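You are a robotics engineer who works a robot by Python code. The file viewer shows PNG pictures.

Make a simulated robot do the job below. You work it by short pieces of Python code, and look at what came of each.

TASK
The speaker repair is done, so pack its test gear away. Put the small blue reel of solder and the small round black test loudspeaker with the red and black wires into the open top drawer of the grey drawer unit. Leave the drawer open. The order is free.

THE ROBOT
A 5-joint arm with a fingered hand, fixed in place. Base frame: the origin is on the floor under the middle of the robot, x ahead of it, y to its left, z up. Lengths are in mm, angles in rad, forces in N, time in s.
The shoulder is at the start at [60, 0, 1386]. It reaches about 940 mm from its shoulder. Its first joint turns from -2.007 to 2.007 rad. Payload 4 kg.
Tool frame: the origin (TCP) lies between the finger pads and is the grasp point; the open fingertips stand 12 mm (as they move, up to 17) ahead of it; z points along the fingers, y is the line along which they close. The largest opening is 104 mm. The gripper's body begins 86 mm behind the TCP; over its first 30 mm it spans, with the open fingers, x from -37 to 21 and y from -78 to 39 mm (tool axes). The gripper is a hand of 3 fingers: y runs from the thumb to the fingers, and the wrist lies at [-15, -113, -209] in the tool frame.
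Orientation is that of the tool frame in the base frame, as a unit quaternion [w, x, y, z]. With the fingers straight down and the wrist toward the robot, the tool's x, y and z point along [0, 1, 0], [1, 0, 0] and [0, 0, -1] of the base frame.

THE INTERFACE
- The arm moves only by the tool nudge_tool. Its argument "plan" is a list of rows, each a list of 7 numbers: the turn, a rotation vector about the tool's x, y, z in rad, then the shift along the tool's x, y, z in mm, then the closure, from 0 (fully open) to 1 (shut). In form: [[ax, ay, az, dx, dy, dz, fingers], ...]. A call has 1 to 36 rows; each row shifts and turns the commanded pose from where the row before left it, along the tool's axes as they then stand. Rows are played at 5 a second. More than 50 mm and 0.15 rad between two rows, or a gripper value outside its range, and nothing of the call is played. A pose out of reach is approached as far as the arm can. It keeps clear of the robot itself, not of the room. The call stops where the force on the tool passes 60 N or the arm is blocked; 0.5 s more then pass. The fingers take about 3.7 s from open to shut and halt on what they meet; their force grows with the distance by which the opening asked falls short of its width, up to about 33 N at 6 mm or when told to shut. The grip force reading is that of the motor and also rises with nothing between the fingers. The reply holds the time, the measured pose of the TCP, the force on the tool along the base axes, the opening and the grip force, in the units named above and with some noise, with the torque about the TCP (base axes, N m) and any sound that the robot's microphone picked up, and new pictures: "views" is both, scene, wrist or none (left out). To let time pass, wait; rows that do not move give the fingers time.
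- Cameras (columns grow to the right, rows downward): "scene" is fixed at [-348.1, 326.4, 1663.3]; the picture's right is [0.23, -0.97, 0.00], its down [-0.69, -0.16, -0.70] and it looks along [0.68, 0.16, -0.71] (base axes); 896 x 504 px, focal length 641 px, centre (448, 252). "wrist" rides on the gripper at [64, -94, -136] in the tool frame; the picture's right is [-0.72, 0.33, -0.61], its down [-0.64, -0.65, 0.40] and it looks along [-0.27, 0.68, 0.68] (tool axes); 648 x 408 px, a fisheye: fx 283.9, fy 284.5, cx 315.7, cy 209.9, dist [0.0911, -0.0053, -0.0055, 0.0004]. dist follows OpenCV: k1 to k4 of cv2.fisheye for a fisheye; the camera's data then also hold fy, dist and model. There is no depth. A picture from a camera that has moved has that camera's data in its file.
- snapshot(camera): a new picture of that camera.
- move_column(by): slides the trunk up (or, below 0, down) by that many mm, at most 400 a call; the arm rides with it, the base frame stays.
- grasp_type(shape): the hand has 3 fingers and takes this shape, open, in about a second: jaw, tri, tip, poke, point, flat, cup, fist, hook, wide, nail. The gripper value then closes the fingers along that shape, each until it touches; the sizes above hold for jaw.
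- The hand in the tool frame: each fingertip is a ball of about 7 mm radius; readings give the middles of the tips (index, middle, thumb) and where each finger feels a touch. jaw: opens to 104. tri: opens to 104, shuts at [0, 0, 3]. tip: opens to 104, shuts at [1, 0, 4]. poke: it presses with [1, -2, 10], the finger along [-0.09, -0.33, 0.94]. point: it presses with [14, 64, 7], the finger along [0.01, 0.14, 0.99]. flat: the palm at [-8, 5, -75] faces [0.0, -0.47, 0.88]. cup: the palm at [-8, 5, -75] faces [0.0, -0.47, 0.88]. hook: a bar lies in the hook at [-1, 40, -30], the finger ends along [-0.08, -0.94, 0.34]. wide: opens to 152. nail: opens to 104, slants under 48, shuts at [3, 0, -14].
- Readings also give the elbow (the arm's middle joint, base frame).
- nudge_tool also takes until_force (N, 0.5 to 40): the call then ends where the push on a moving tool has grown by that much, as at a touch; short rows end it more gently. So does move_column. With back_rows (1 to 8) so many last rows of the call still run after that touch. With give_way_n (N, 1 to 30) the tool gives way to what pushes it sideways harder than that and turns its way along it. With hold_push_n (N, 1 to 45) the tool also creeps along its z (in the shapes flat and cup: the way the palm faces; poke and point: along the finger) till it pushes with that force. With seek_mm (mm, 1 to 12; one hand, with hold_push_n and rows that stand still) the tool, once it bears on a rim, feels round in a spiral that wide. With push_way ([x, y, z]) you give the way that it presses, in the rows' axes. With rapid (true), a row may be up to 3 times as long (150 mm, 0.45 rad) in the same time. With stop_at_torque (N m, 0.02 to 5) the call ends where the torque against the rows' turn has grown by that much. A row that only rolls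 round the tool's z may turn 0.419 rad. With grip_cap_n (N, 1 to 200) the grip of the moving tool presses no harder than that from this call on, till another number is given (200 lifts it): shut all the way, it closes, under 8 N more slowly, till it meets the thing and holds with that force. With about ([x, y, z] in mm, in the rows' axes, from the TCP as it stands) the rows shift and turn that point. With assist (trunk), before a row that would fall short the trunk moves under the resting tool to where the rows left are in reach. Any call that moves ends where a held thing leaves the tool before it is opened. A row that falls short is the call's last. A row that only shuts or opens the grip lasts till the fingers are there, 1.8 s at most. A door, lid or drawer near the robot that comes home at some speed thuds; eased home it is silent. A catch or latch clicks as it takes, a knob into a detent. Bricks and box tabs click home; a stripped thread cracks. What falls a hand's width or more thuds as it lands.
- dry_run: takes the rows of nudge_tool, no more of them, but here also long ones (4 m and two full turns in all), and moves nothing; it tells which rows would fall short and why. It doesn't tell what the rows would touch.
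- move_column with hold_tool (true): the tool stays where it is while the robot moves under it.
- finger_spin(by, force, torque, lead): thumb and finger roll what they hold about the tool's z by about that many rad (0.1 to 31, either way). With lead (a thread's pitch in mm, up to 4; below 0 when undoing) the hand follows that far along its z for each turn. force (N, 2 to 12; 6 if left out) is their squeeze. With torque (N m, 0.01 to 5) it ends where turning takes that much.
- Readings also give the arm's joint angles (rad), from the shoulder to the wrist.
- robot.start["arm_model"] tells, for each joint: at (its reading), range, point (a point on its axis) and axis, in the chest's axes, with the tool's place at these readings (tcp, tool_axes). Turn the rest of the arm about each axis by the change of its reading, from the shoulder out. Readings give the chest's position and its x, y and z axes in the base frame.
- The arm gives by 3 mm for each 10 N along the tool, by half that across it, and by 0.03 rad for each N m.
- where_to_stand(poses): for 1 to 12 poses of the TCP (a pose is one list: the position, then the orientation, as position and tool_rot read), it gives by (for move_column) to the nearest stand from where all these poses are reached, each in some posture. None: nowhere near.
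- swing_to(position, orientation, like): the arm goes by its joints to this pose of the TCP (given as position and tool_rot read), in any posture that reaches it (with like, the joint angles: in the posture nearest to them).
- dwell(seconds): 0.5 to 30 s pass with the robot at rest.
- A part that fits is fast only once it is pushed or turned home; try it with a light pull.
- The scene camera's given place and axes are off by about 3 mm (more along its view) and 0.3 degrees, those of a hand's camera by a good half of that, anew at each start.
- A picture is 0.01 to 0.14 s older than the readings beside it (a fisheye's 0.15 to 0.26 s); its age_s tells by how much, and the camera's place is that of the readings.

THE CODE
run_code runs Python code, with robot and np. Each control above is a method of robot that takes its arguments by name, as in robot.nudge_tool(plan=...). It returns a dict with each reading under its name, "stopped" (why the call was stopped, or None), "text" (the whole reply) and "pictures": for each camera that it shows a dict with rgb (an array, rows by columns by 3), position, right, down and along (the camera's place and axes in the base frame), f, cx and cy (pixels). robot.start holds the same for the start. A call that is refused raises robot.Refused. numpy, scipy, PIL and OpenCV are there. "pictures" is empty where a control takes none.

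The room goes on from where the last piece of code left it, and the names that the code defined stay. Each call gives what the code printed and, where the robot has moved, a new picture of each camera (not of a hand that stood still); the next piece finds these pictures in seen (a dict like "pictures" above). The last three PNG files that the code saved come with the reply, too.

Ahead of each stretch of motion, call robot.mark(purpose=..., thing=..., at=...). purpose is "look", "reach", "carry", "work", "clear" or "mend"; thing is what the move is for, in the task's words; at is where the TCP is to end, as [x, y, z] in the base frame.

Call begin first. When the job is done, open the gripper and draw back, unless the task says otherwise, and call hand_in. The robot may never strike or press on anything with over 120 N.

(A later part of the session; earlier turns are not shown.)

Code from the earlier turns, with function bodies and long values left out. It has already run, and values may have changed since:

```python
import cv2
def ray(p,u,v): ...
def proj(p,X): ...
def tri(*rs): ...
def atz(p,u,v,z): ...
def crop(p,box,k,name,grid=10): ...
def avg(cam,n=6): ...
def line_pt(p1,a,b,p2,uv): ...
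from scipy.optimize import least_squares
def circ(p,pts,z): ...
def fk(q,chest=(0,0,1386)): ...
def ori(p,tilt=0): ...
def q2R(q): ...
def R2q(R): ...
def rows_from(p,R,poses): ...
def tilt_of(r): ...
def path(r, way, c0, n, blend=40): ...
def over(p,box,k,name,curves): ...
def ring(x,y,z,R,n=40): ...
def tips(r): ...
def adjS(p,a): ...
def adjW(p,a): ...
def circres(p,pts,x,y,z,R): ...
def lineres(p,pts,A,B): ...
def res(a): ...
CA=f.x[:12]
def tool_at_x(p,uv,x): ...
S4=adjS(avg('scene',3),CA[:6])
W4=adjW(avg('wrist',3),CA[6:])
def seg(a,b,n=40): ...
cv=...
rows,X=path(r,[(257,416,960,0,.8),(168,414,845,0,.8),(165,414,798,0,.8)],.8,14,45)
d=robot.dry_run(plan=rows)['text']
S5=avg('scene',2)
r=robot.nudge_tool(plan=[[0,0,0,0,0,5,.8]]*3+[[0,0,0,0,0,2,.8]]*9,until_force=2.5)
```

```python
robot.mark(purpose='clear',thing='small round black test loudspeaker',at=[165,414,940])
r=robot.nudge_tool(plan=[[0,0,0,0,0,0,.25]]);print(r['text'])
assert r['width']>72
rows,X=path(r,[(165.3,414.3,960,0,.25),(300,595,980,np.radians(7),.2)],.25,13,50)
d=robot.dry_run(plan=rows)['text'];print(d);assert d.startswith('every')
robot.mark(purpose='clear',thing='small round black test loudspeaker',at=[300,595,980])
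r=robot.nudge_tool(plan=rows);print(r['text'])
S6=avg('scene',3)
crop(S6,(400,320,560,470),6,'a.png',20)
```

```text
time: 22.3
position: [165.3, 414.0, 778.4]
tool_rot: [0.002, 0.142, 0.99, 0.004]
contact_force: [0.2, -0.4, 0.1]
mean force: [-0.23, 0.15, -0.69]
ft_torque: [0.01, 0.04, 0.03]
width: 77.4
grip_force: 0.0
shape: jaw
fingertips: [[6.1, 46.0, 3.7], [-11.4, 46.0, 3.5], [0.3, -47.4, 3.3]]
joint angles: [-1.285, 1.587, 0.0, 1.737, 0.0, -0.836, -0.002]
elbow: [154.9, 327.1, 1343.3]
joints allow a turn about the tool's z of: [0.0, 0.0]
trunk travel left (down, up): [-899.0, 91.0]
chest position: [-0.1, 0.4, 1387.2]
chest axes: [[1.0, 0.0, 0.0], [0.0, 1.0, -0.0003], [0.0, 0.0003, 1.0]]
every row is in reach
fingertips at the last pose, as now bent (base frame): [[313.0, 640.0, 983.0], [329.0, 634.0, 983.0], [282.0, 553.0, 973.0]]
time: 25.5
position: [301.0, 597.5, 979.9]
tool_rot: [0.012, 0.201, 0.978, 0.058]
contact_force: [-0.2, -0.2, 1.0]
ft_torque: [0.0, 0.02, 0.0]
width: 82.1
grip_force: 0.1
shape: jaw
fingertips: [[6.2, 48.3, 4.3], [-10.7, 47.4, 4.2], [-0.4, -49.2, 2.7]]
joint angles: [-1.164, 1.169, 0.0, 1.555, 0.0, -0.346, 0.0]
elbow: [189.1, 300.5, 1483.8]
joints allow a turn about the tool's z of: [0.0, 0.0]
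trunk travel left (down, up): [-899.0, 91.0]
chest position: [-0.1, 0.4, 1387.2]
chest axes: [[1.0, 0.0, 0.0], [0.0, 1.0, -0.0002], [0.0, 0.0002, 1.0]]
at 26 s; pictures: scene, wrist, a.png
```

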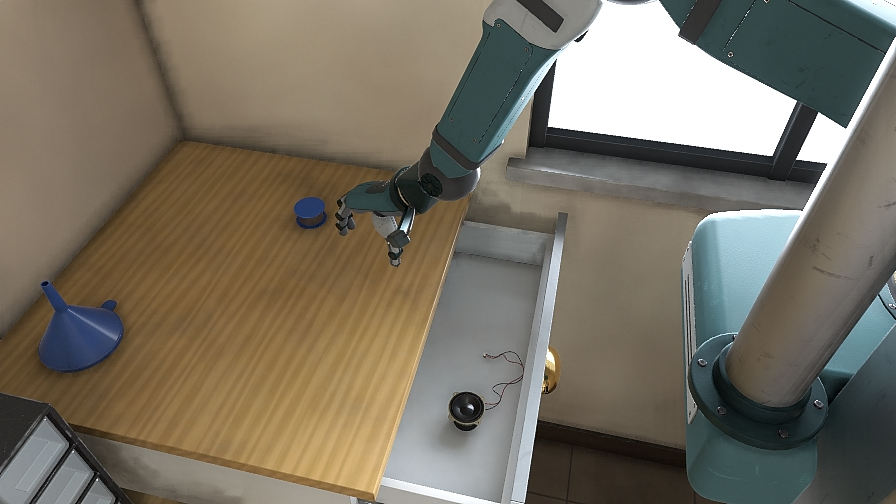

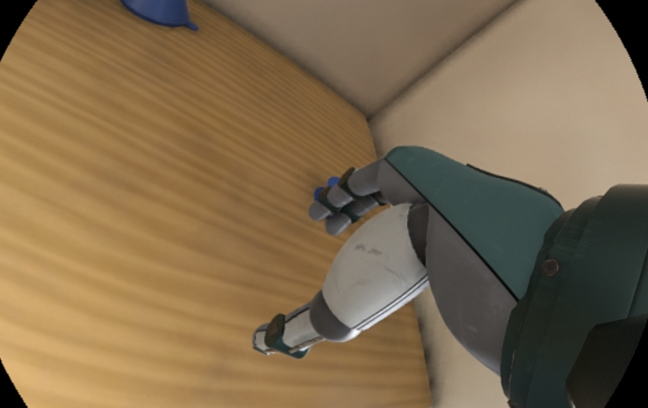

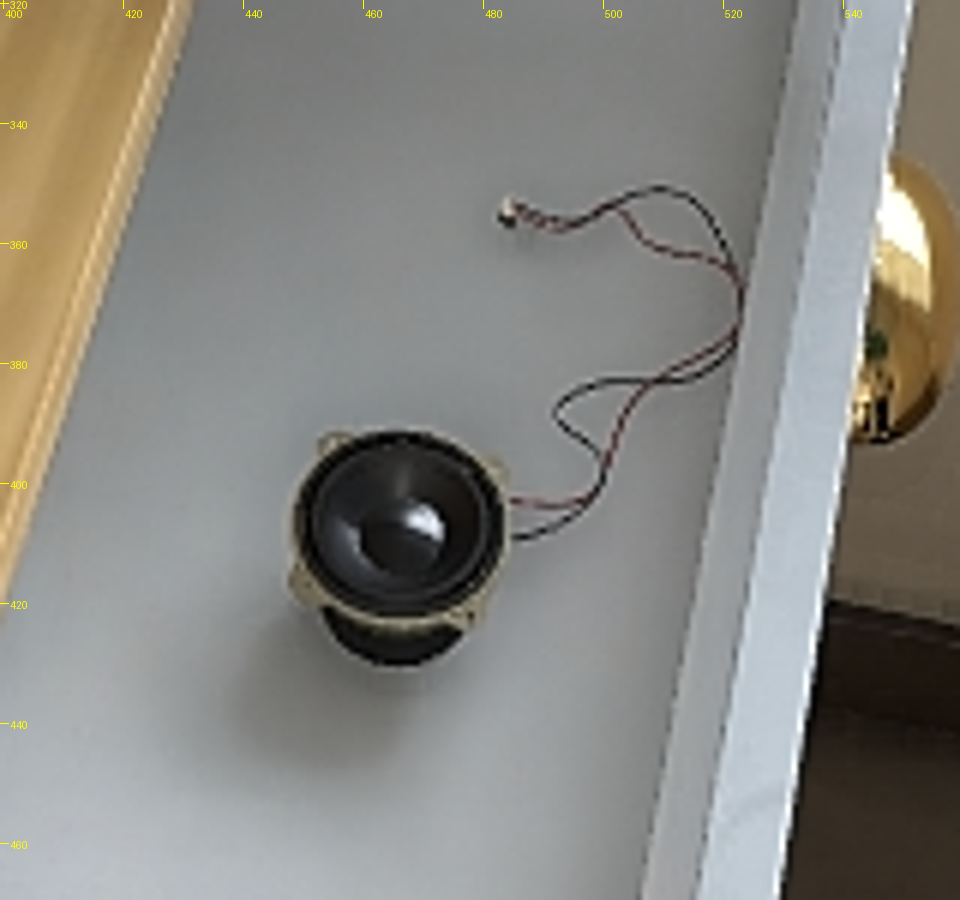

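```python
robot.mark(purpose='reach',thing='small blue reel of solder',at=[417,752,913])
r=robot.move_column(by=-270,hold_tool=True);print(r['text'])
A=np.radians(9)
rows,X=path(r,[(405,736,978,A,.2),(417,752,958,A,.2)],.2,8,40)
d=robot.dry_run(plan=rows)['text'];print(d);assert d.startswith('every')
r=robot.nudge_tool(plan=rows);print(r['text'])
S7=adjS(avg('scene',4),CA[:6]);W7=adjW(avg('wrist',4),CA[6:])
cv=[(tips(r),'cyan'),(ring(419.4,751.5,893,27),'lime'),(ring(419.4,751.5,920,27),'red')]
over(W7,(200,190,360,370),7,'a.png',cv);over(S7,(260,140,360,240),10,'b.png',cv)
```

```text
time: 28.8
position: [301.1, 596.6, 980.7]
tool_rot: [0.012, 0.201, 0.978, 0.058]
contact_force: [0.0, 0.0, 0.5]
ft_torque: [0.02, -0.01, -0.03]
width: 82.1
grip_force: 0.0
shape: jaw
fingertips: [[6.2, 48.3, 4.3], [-10.7, 47.4, 4.2], [-0.4, -49.2, 2.7]]
joint angles: [-1.162, 1.126, 0.0, 1.585, 0.0, -0.332, -0.002]
elbow: [186.9, 295.2, 1483.3]
out of reach, approached as far as the arm can: row 1
trunk travel left (down, up): [-883.0, 107.0]
chest position: [-0.8, -0.8, 1370.5]
chest axes: [[1.0, 0.0, 0.0], [0.0, 1.0, -0.0003], [0.0, 0.0003, 1.0]]
would fall short: row 7, 8 (row 7: the arm is stretched; short by 17.0 mm and 0.0 rad; the last pose is in reach with the trunk moved by -100.0 mm; with assist the robot looks for a place from which the rows are in reach)
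fingertips at the last pose, as now bent (base frame): [[433.0, 796.0, 962.0], [448.0, 788.0, 962.0], [395.0, 707.0, 948.0]]
Traceback (most recent call last):
  File "code18", line 6, in <module>
    d=robot.dry_run(plan=rows)['text'];print(d);assert d.startswith('every')
                                                       ~~~~~~~~~~~~^^^^^^^^^
AssertionError
at 29 s; pictures: scene, wrist
```

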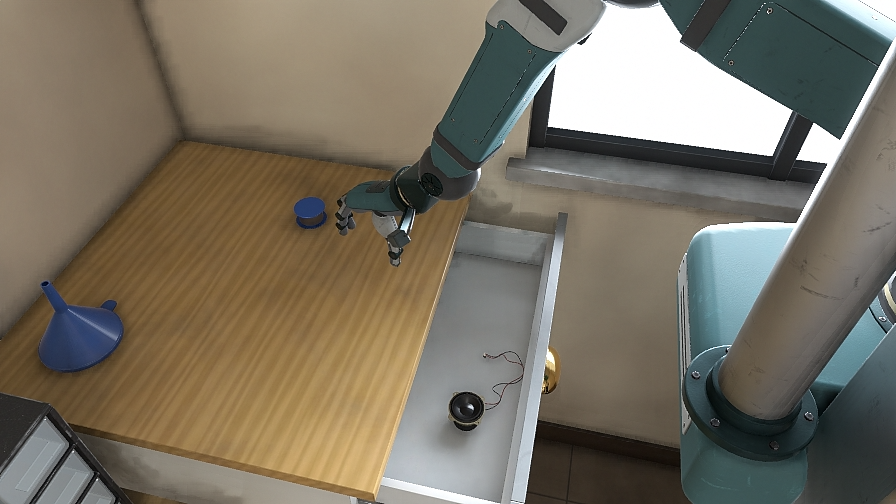

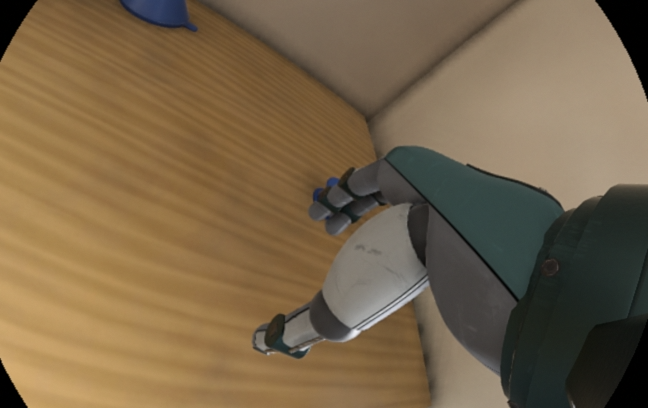

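```python
A=np.radians(9.5)
rows,X=path(r,[(417,751.5,1082,A,.2)],.2,8,40)
d=robot.dry_run(plan=rows)['text'];print(d);assert d.startswith('every')
robot.mark(purpose='reach',thing='small blue reel of solder',at=[417,752,913])
r=robot.nudge_tool(plan=rows);print(r['text'])
S7=adjS(avg('scene',4),CA[:6]);W7=adjW(avg('wrist',4),CA[6:])
cv=[(tips(r),'cyan'),(ring(419.4,751.5,893,27),'lime'),(ring(419.4,751.5,920,27),'red')]
over(W7,(160,240,320,400),7,'a.png',cv);over(S7,(240,70,380,240),7,'b.png',cv)
```

```text
every row is in reach
fingertips at the last pose, as now bent (base frame): [[433.0, 796.0, 1087.0], [448.0, 788.0, 1087.0], [395.0, 707.0, 1072.0]]
time: 30.8
position: [416.3, 752.4, 1083.3]
tool_rot: [0.019, 0.229, 0.97, 0.078]
contact_force: [-0.3, 0.2, -0.2]
ft_torque: [0.01, 0.0, 0.04]
width: 82.1
grip_force: 0.0
shape: jaw
fingertips: [[6.2, 48.3, 4.3], [-10.7, 47.4, 4.2], [-0.4, -49.2, 2.7]]
joint angles: [-1.11, 1.485, 0.0, 0.447, 0.0, 0.405, 0.0]
elbow: [212.5, 309.5, 1359.8]
joints allow a turn about the tool's z of: [0.0, 0.0]
trunk travel left (down, up): [-883.0, 107.0]
chest position: [-0.7, -0.7, 1370.6]
chest axes: [[1.0, 0.0, -0.0001], [0.0, 1.0, -0.0003], [0.0001, 0.0003, 1.0]]
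at 31 s; pictures: scene, wrist, a.png, b.png
```

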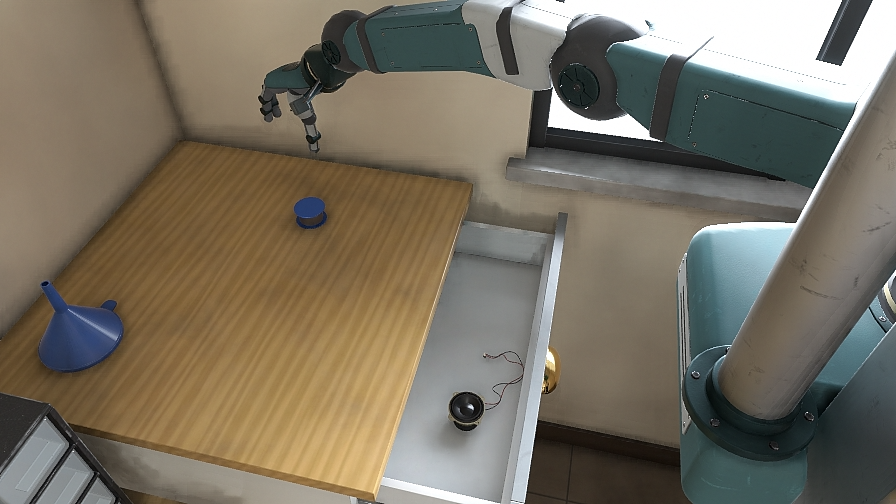

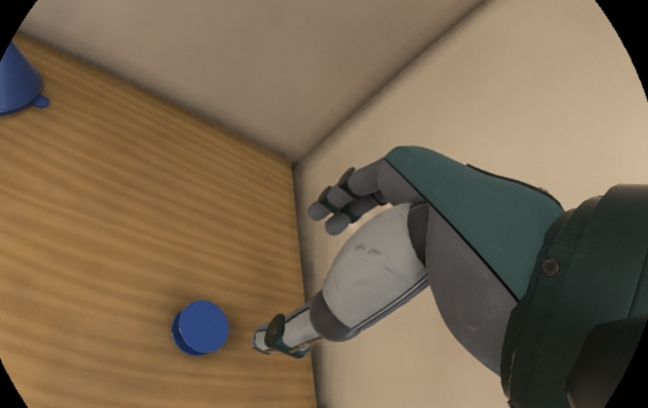

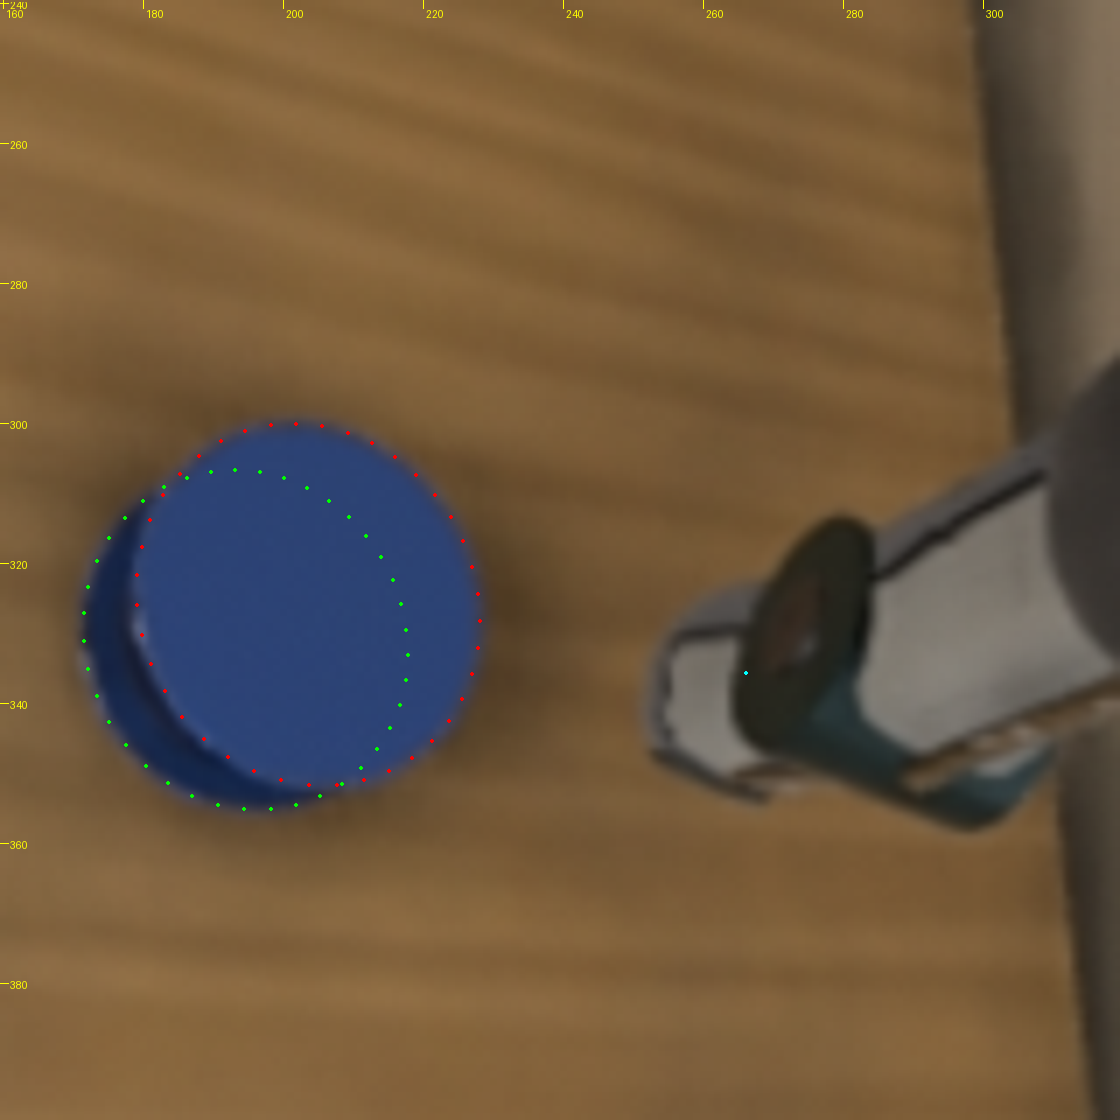

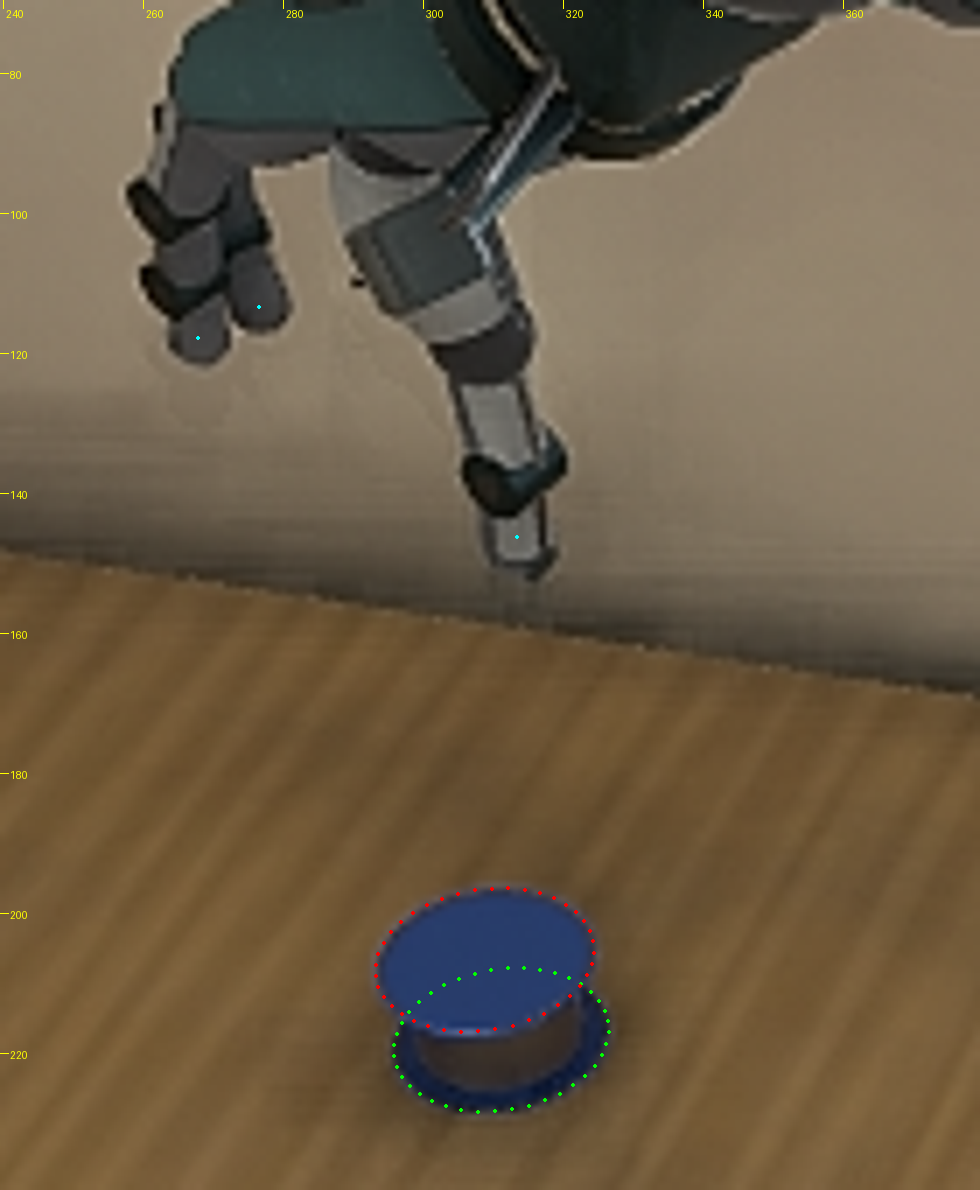

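```python
r=robot.move_column(by=-161);print(r['text'])
dz=r['position'][2]-912.5
assert 3<dz<16
r=robot.move_column(by=-dz,until_force=3);print(r['text'])
S8=adjS(avg('scene',4),CA[:6]);W8=adjW(avg('wrist',4),CA[6:])
cv=[(tips(r),'cyan'),(ring(419.4,751.5,893,27),'lime'),(ring(419.4,751.5,920,27),'red')]
print(tips(r))
over(W8,(220,170,400,370),6,'a.png',cv);over(S8,(265,160,355,250),11,'b.png',cv)
```

```text
time: 33.2
position: [416.0, 751.2, 940.8]
tool_rot: [0.016, 0.229, 0.971, 0.072]
contact_force: [2.0, 2.9, 26.3]
ft_torque: [-1.12, 0.65, -0.01]
width: 81.1
grip_force: 0.1
shape: jaw
fingertips: [[6.2, 48.3, 4.3], [-10.7, 47.4, 4.2], [0.7, -47.5, 2.9]]
touch: [-, -, [2.3, -53.8, 9.4]]
joint angles: [-1.11, 1.463, 0.0, 0.428, 0.0, 0.459, 0.005]
elbow: [212.8, 308.2, 1203.6]
trunk travel left (down, up): [-722.0, 268.0]
chest position: [-1.2, -1.4, 1206.3]
chest axes: [[1.0, 0.0, 0.0011], [0.0, 1.0, 0.0019], [-0.0011, -0.0019, 1.0]]
Traceback (most recent call last):
  File "code20", line 4, in <module>
    assert 3<dz<16
           ^^^^^^^
AssertionError
at 33 s; pictures: scene, wrist
```

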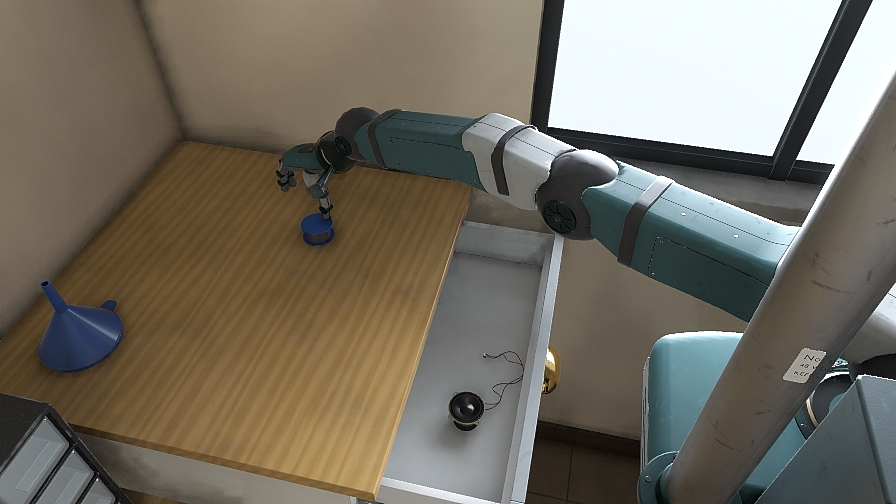

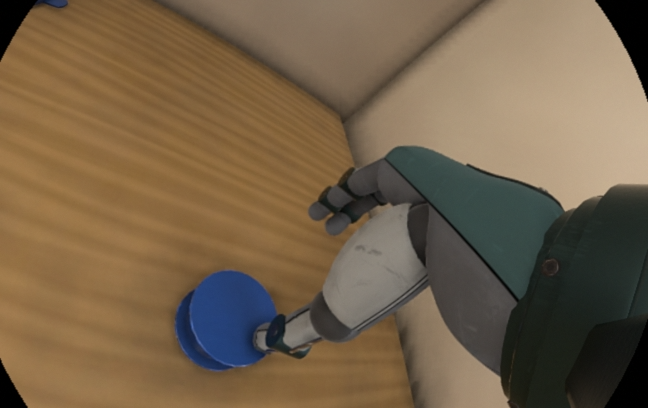

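```python
S8=adjS(avg('scene',4),CA[:6]);W8=adjW(avg('wrist',4),CA[6:])
def blue_outline(p,box):
    a=p['rgb'].astype(int);m=((a[...,2]-a[...,0])>0).astype(np.uint8)
    M=np.zeros_like(m);M[box[1]:box[3],box[0]:box[2]]=m[box[1]:box[3],box[0]:box[2]]
    c=max(cv2.findContours(M,cv2.RETR_EXTERNAL,cv2.CHAIN_APPROX_NONE)[0],key=len)[:,0];return c
def fit_reel(obs,x0,z=893):
    def rs(a):
        o=[]
        for p,c in obs:
            U=proj(p,np.array(ring(a[0],a[1],z,27,60)+ring(a[0],a[1],z+27,27,60))).astype(np.float32);H=cv2.convexHull(U)
            o+=[cv2.pointPolygonTest(H,(float(u),float(v)),True)-.5 for u,v in c]
        return np.array(o)
    f=least_squares(rs,x0,loss='cauchy',diff_step=1e-4);return f.x.round(1),np.median(np.abs(f.fun)).round(2)
cs=blue_outline(S8,(295,208,340,250));cw=blue_outline(W8,(165,260,280,380))
x0=atz(S8,317,229,906)[:2];print(x0,fit_reel([(S8,cs)],x0),fit_reel([(W8,cw)],x0))
RX,RY=fit_reel([(S8,cs),(W8,cw)],x0)[0];print(tips(r))
cv=[(tips(r),'cyan'),(ring(RX,RY,893,27),'lime'),(ring(RX,RY,920,27),'red')]
over(W8,(160,240,320,400),7,'a.png',cv);over(S8,(265,160,355,260),11,'b.png',cv)
print(robot.dry_run(plan=[[0,0,0,0,0,0,.2]])['text'])
```

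```text
[382.1 724. ] (array([382.1, 723.5]), np.float64(0.35)) (array([383. , 721.1]), np.float64(1.91))
[[432.1 797.3 943.7]
 [446.8 788.9 943.6]
 [394.6 709.9 930.9]]
every row is in reach
fingertips at the last pose, as now bent (base frame): [[433.0, 797.0, 926.0], [448.0, 790.0, 926.0], [396.0, 710.0, 912.0]]
at 33 s; pictures: scene, wrist, a.png, b.png
```

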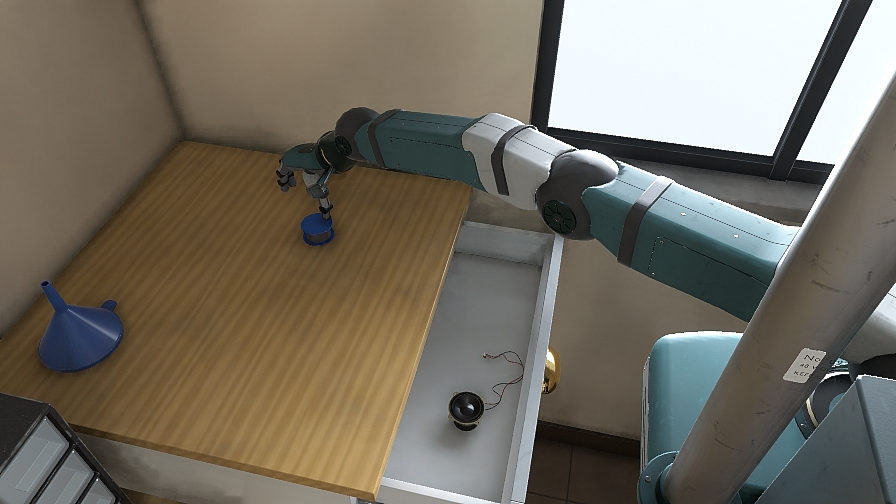

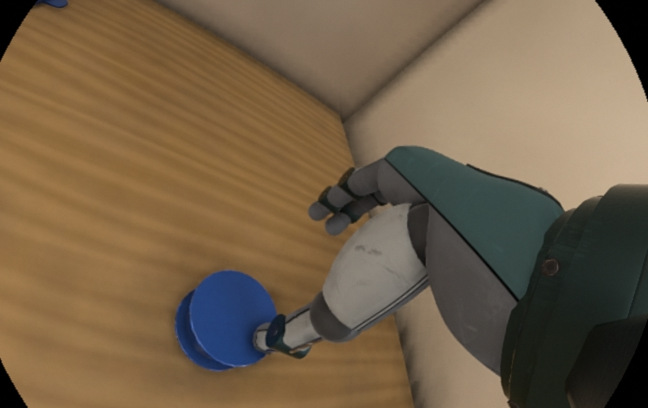

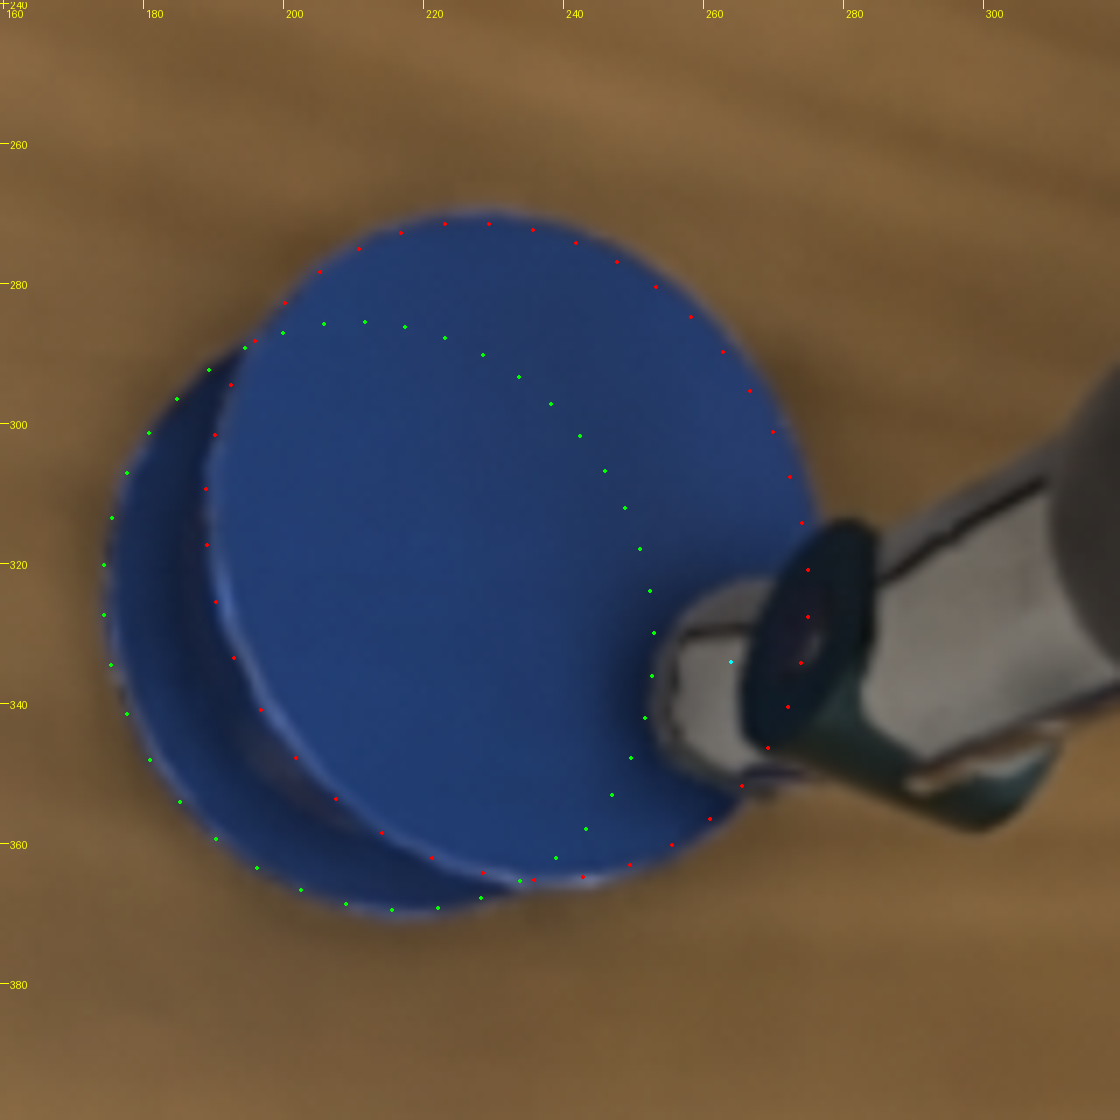

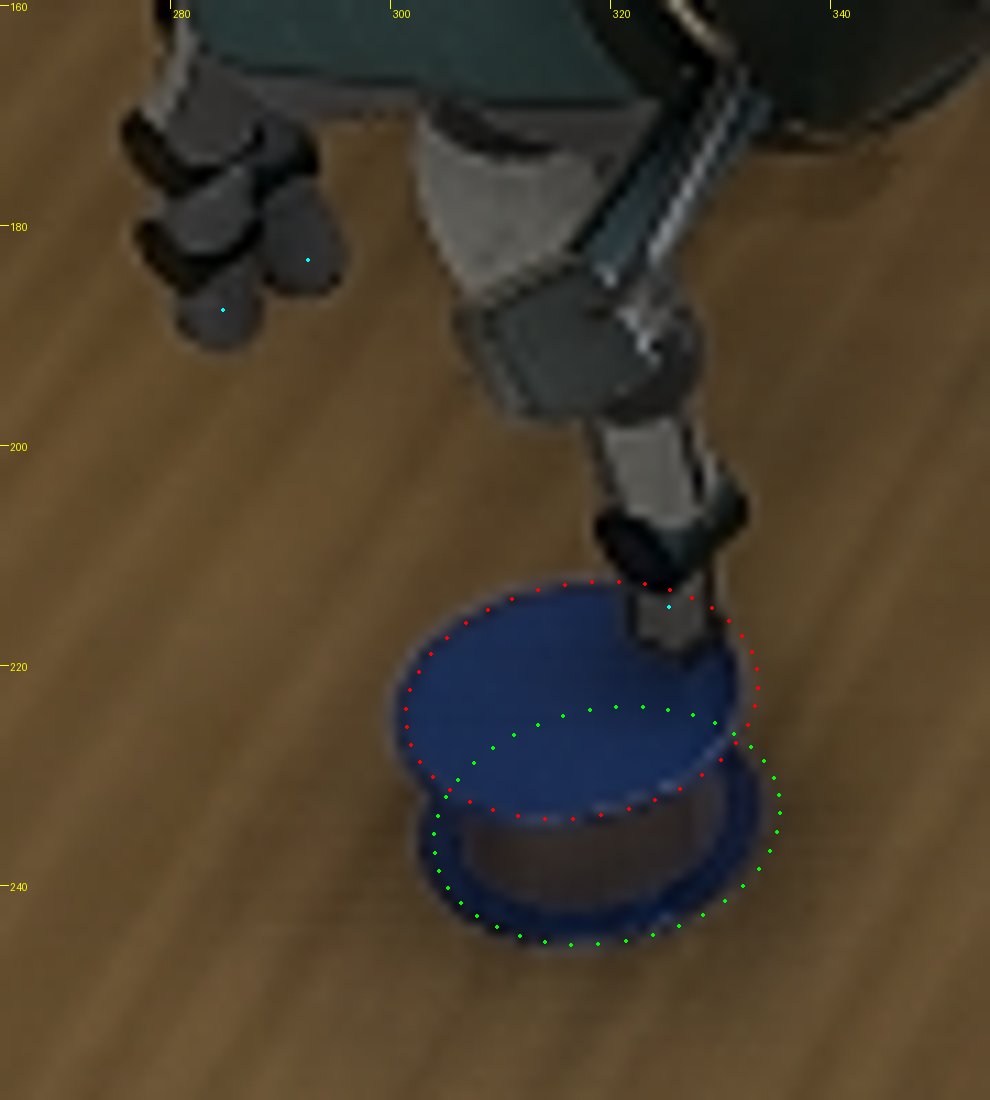

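```python
pc=[417,752,921.3];rc={'position':pc,'tool_rot':R2q(ori(pc,A))}
rows,X=path(rc,[(417,752,962,A,.2),(381,723.5,962,0,.2),(381,723.5,944,0,.2)],.2,9,14)
print(np.round(X,2))
d=robot.dry_run(plan=rows)['text'];print(d);assert d.startswith('every')
robot.mark(purpose='mend',thing='small blue reel of solder',at=[381,723.5,944])
r=robot.nudge_tool(plan=rows);print(r['text'])
S9=adjS(avg('scene',4),CA[:6]);W9=adjW(avg('wrist',4),CA[6:])
cv=[(tips(r),'cyan'),(ring(382.5,722.5,894,27),'lime'),(ring(382.5,722.5,921.5,27),'red')]
over(W9,(200,190,370,370),6,'a.png',cv);over(S9,(270,160,360,260),10,'b.png',cv)
```

```text
[[417.   752.   924.52   0.17   0.2 ]
 [417.   752.   932.33   0.17   0.2 ]
 [417.   752.   944.75   0.17   0.2 ]
 [413.38 749.13 959.46   0.15   0.2 ]
 [401.15 739.45 962.     0.09   0.2 ]
 [388.55 729.47 961.72   0.03   0.2 ]
 [381.17 723.63 955.02   0.     0.2 ]
 [381.   723.5  947.22   0.     0.2 ]
 [381.   723.5  944.     0.     0.2 ]]
every row is in reach
fingertips at the last pose, as now bent (base frame): [[396.0, 769.0, 941.0], [411.0, 762.0, 941.0], [360.0, 680.0, 942.0]]
time: 35.4
position: [380.3, 724.1, 945.9]
tool_rot: [0.001, 0.216, 0.976, 0.001]
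contact_force: [-0.5, -0.6, -0.4]
ft_torque: [0.0, -0.01, 0.01]
width: 81.7
grip_force: 0.0
shape: jaw
fingertips: [[6.2, 48.3, 4.3], [-10.7, 47.4, 4.2], [0.3, -49.5, 3.1]]
joint angles: [-1.134, 1.293, 0.0, 0.695, 0.0, 0.506, 0.002]
elbow: [202.0, 305.0, 1264.5]
joints allow a turn about the tool's z of: [0.0, 0.0]
trunk travel left (down, up): [-722.0, 268.0]
chest position: [0.5, -0.2, 1206.8]
chest axes: [[1.0, 0.0, -0.0001], [0.0, 1.0, -0.0004], [0.0001, 0.0004, 1.0]]
at 35 s; pictures: scene, wrist, a.png, b.png
```

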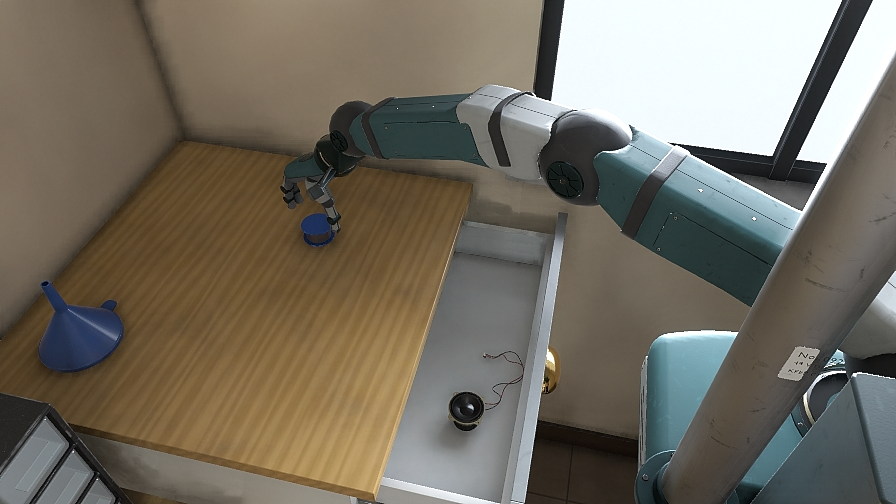

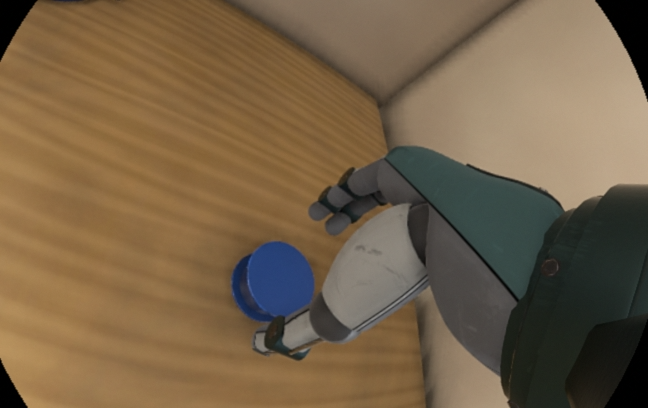

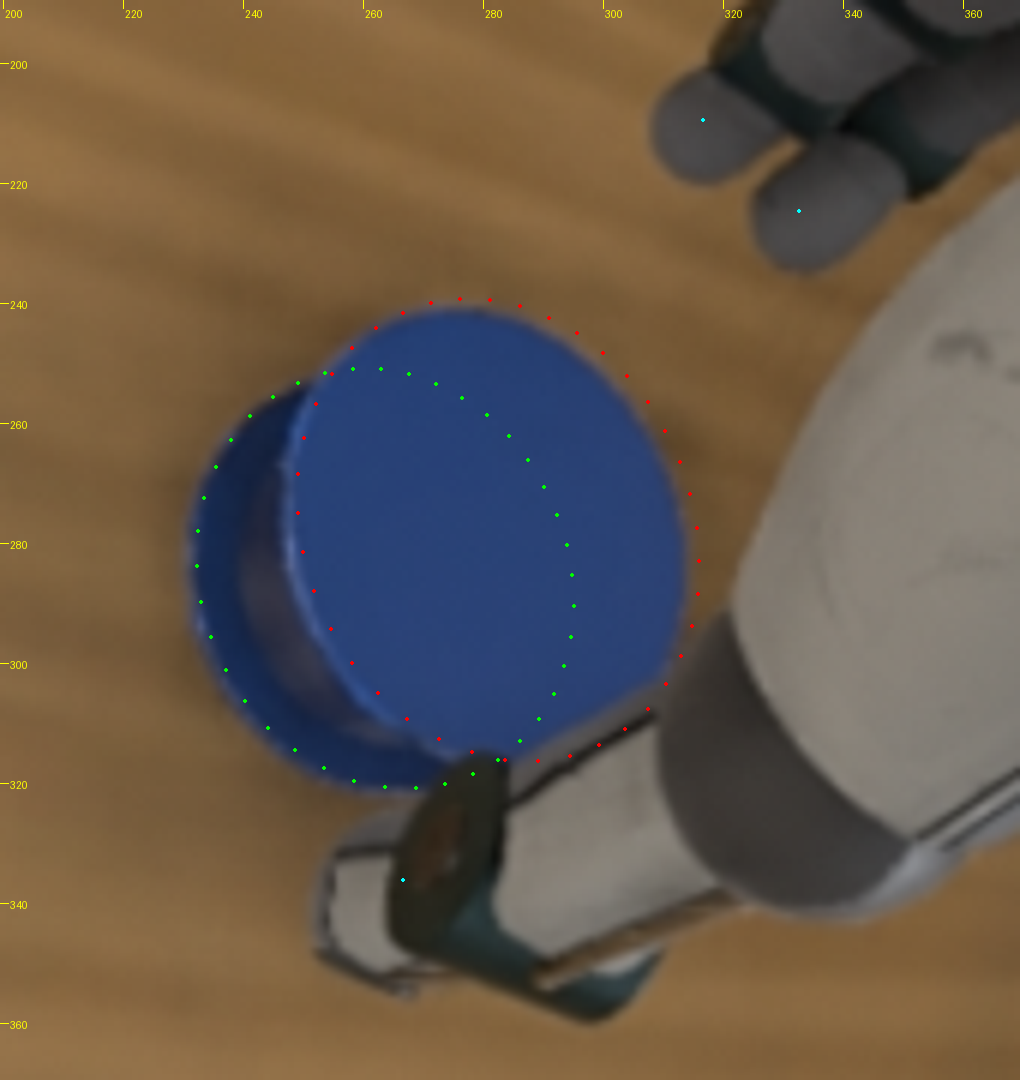

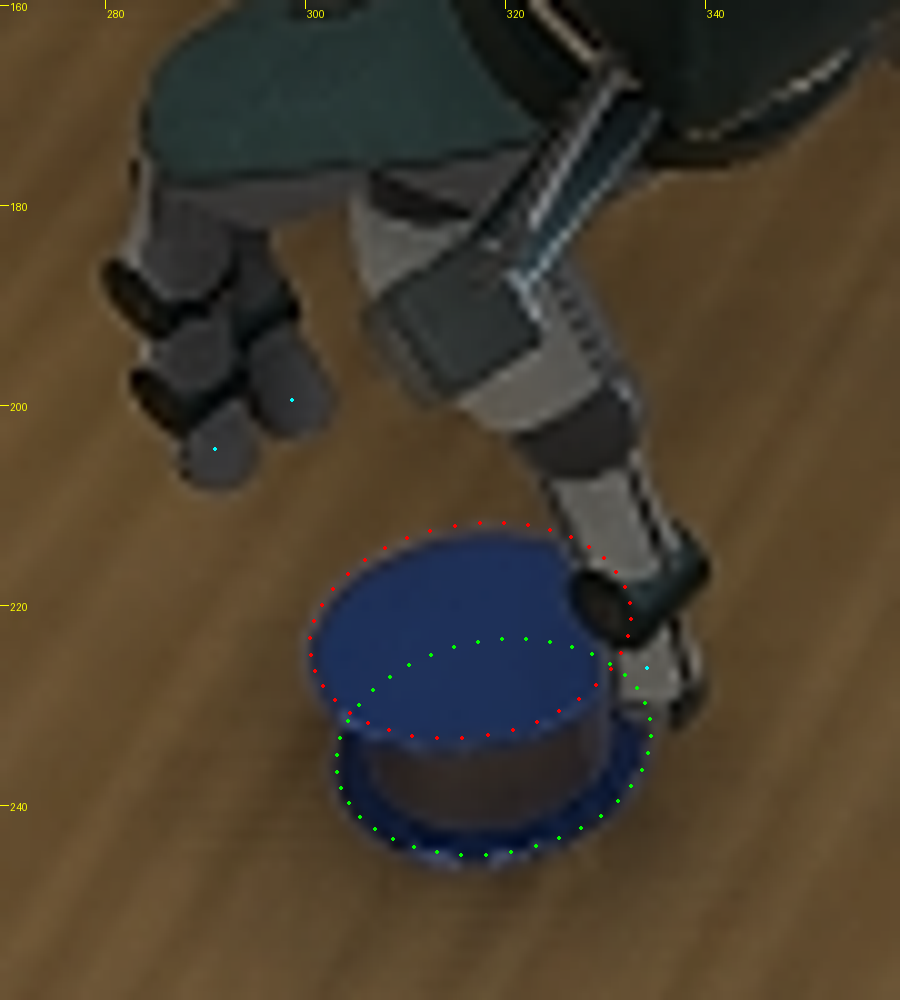

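```python
rows,X=path(r,[(379.8,722.8,912,0,.25)],.2,5)
d=robot.dry_run(plan=rows)['text'];print(d);assert d.startswith('every')
robot.mark(purpose='reach',thing='small blue reel of solder',at=[379.8,722.8,912])
r=robot.nudge_tool(plan=rows,until_force=6);print(r['text'])
if not r['stopped']:
    r=robot.nudge_tool(plan=[[0,0,0,0,0,0,.8]]*2,grip_cap_n=14);print(r['text'])
rg=r
S10=adjS(avg('scene',3),CA[:6]);W10=adjW(avg('wrist',3),CA[6:])
cv=[(tips(r),'cyan'),(ring(381,722,893.5,27),'lime'),(ring(381,722,921,27),'red')]
over(W10,(220,170,390,350),6,'a.png',cv);over(S10,(270,160,360,260),10,'b.png',cv)
```

```text
every row is in reach
fingertips at the last pose, as now bent (base frame): [[395.0, 768.0, 907.0], [410.0, 761.0, 907.0], [359.0, 677.0, 908.0]]
time: 37.2
position: [379.6, 721.9, 912.0]
tool_rot: [0.001, 0.217, 0.976, 0.001]
contact_force: [0.0, 1.0, -0.3]
ft_torque: [-0.01, 0.04, -0.02]
width: 77.0
grip_force: 0.1
shape: jaw
fingertips: [[6.4, 46.1, 4.1], [-11.6, 47.6, 3.6], [0.2, -47.3, 2.9]]
joint angles: [-1.134, 1.356, 0.0, 0.665, 0.0, 0.471, 0.002]
elbow: [202.2, 310.3, 1241.5]
joints allow a turn about the tool's z of: [0.0, 0.0]
trunk travel left (down, up): [-722.0, 268.0]
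chest position: [0.5, -0.1, 1206.8]
chest axes: [[1.0, 0.0, -0.0001], [0.0, 1.0, -0.0004], [0.0001, 0.0004, 1.0]]
time: 38.7
position: [379.6, 721.7, 911.8]
tool_rot: [0.001, 0.217, 0.976, 0.002]
contact_force: [1.1, -0.3, -0.2]
mean force: [0.02, -0.19, 0.03]
ft_torque: [0.02, -0.02, -0.04]
width: 37.2
grip_force: 14.1
shape: jaw
fingertips: [[5.7, 24.1, 4.1], [-10.8, 24.7, 2.4], [0.1, -26.1, 2.0]]
touch: [[5.1, 21.2, 1.2], [-9.2, 19.8, 2.9], [0.4, -23.3, -3.1]]
joint angles: [-1.134, 1.356, 0.0, 0.667, 0.0, 0.469, 0.0]
elbow: [202.2, 310.3, 1241.5]
joints allow a turn about the tool's z of: [0.0, 0.0]
trunk travel left (down, up): [-722.0, 268.0]
chest position: [0.4, -0.2, 1206.8]
chest axes: [[1.0, 0.0, 0.0], [0.0, 1.0, -0.0003], [0.0, 0.0003, 1.0]]
at 39 s; pictures: scene, wrist, a.png, b.png
```

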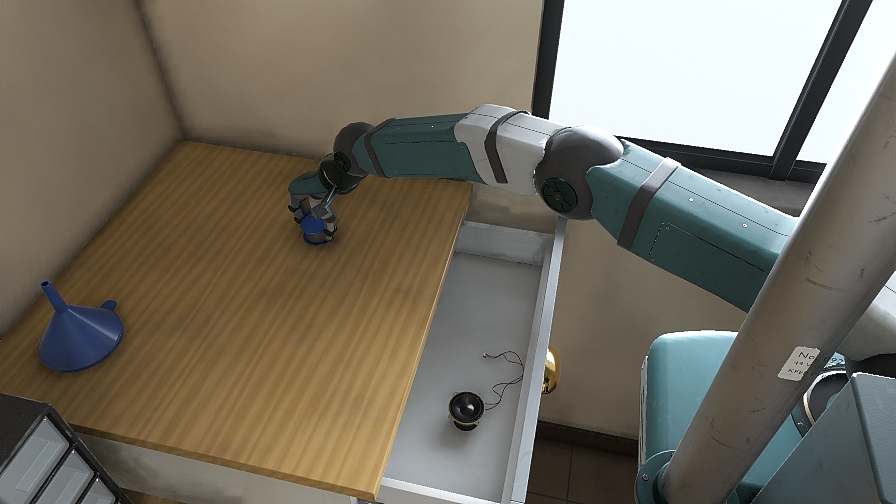

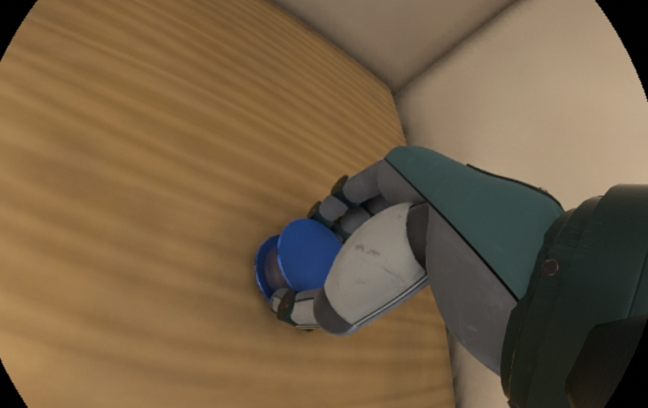

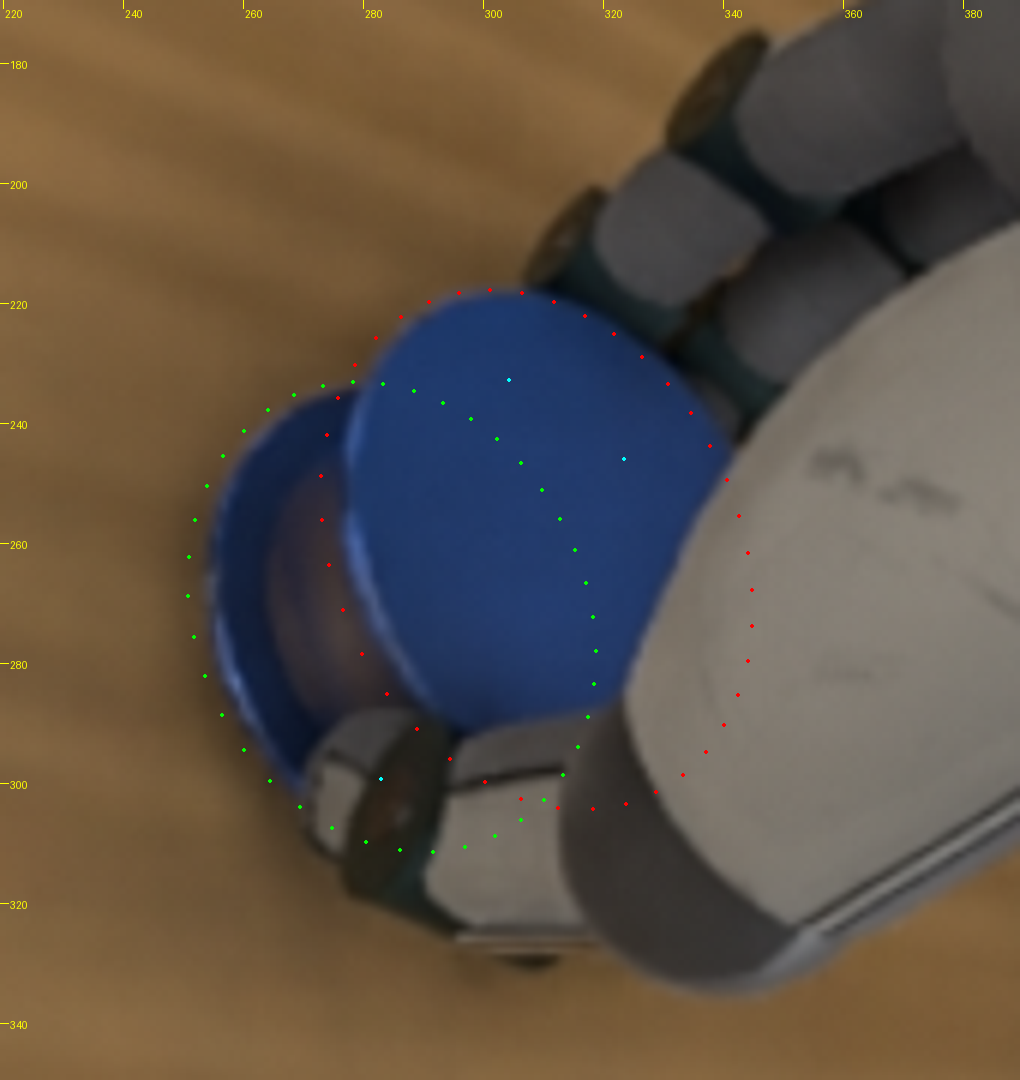

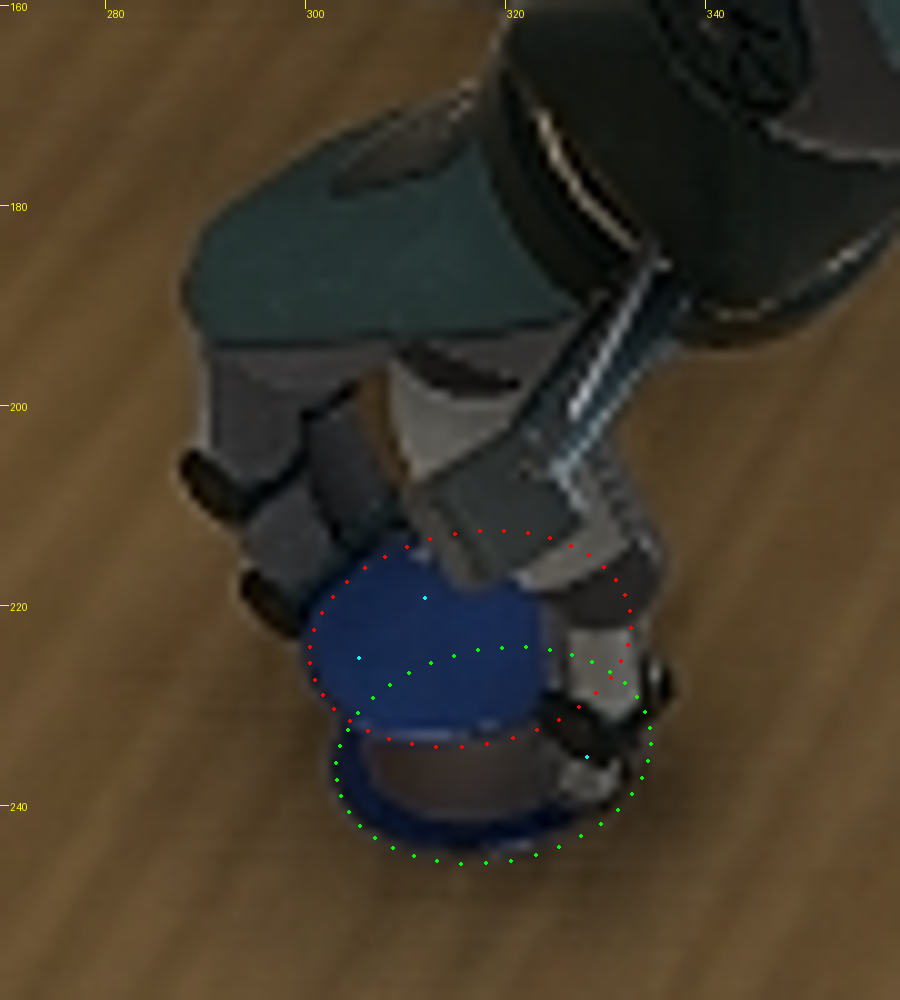

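```python
rows,X=path(r,[(379.6,720,962,0,.8),(400,420,962,0,.8),(400,420,915,0,.8)],.8,14,35)
d=robot.dry_run(plan=rows)['text'];print(d);assert d.startswith('every')
robot.mark(purpose='carry',thing='small blue reel of solder',at=[400,420,774])
r=robot.nudge_tool(plan=rows);print(r['text'])
S11=adjS(avg('scene',2),CA[:6]);W11=adjW(avg('wrist',2),CA[6:])
cv=[(seg((-35,491.5,893),(579,491.5,893)),'red'),(seg((-25,308.5,865.5),(567,308.5,865.5)),'red'),(seg((-25,326.5,865.5),(567,326.5,865.5)),'red'),(ring(401,420,755,27,20),'lime')]
over(W11,(0,60,450,408),3,'a.png',cv);over(S11,(350,130,600,504),3,'b.png',cv)
```

```text
every row is in reach
fingertips at the last pose, as now bent (base frame): [[412.0, 442.0, 912.0], [425.0, 431.0, 913.0], [384.0, 400.0, 914.0]]
time: 41.9
position: [401.3, 419.1, 914.0]
tool_rot: [-0.001, 0.346, 0.938, -0.004]
contact_force: [-0.5, -0.3, -1.1]
ft_torque: [0.0, 0.0, -0.01]
width: 37.0
grip_force: 14.3
shape: jaw
fingertips: [[5.7, 24.1, 4.1], [-11.3, 23.0, 3.0], [0.5, -27.3, 3.1]]
touch: [[4.9, 20.6, 1.4], [-9.5, 18.5, 2.9], [0.5, -23.0, -3.4]]
joint angles: [-0.86, 0.724, 0.0, 2.012, 0.0, -0.232, -0.003]
elbow: [223.9, 190.8, 1438.1]
joints allow a turn about the tool's z of: [0.0, 0.0]
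trunk travel left (down, up): [-722.0, 268.0]
chest position: [0.6, -0.2, 1206.8]
chest axes: [[1.0, 0.0, -0.0002], [0.0, 1.0, -0.0004], [0.0002, 0.0004, 1.0]]
at 42 s; pictures: scene, wrist, a.png, b.png
```

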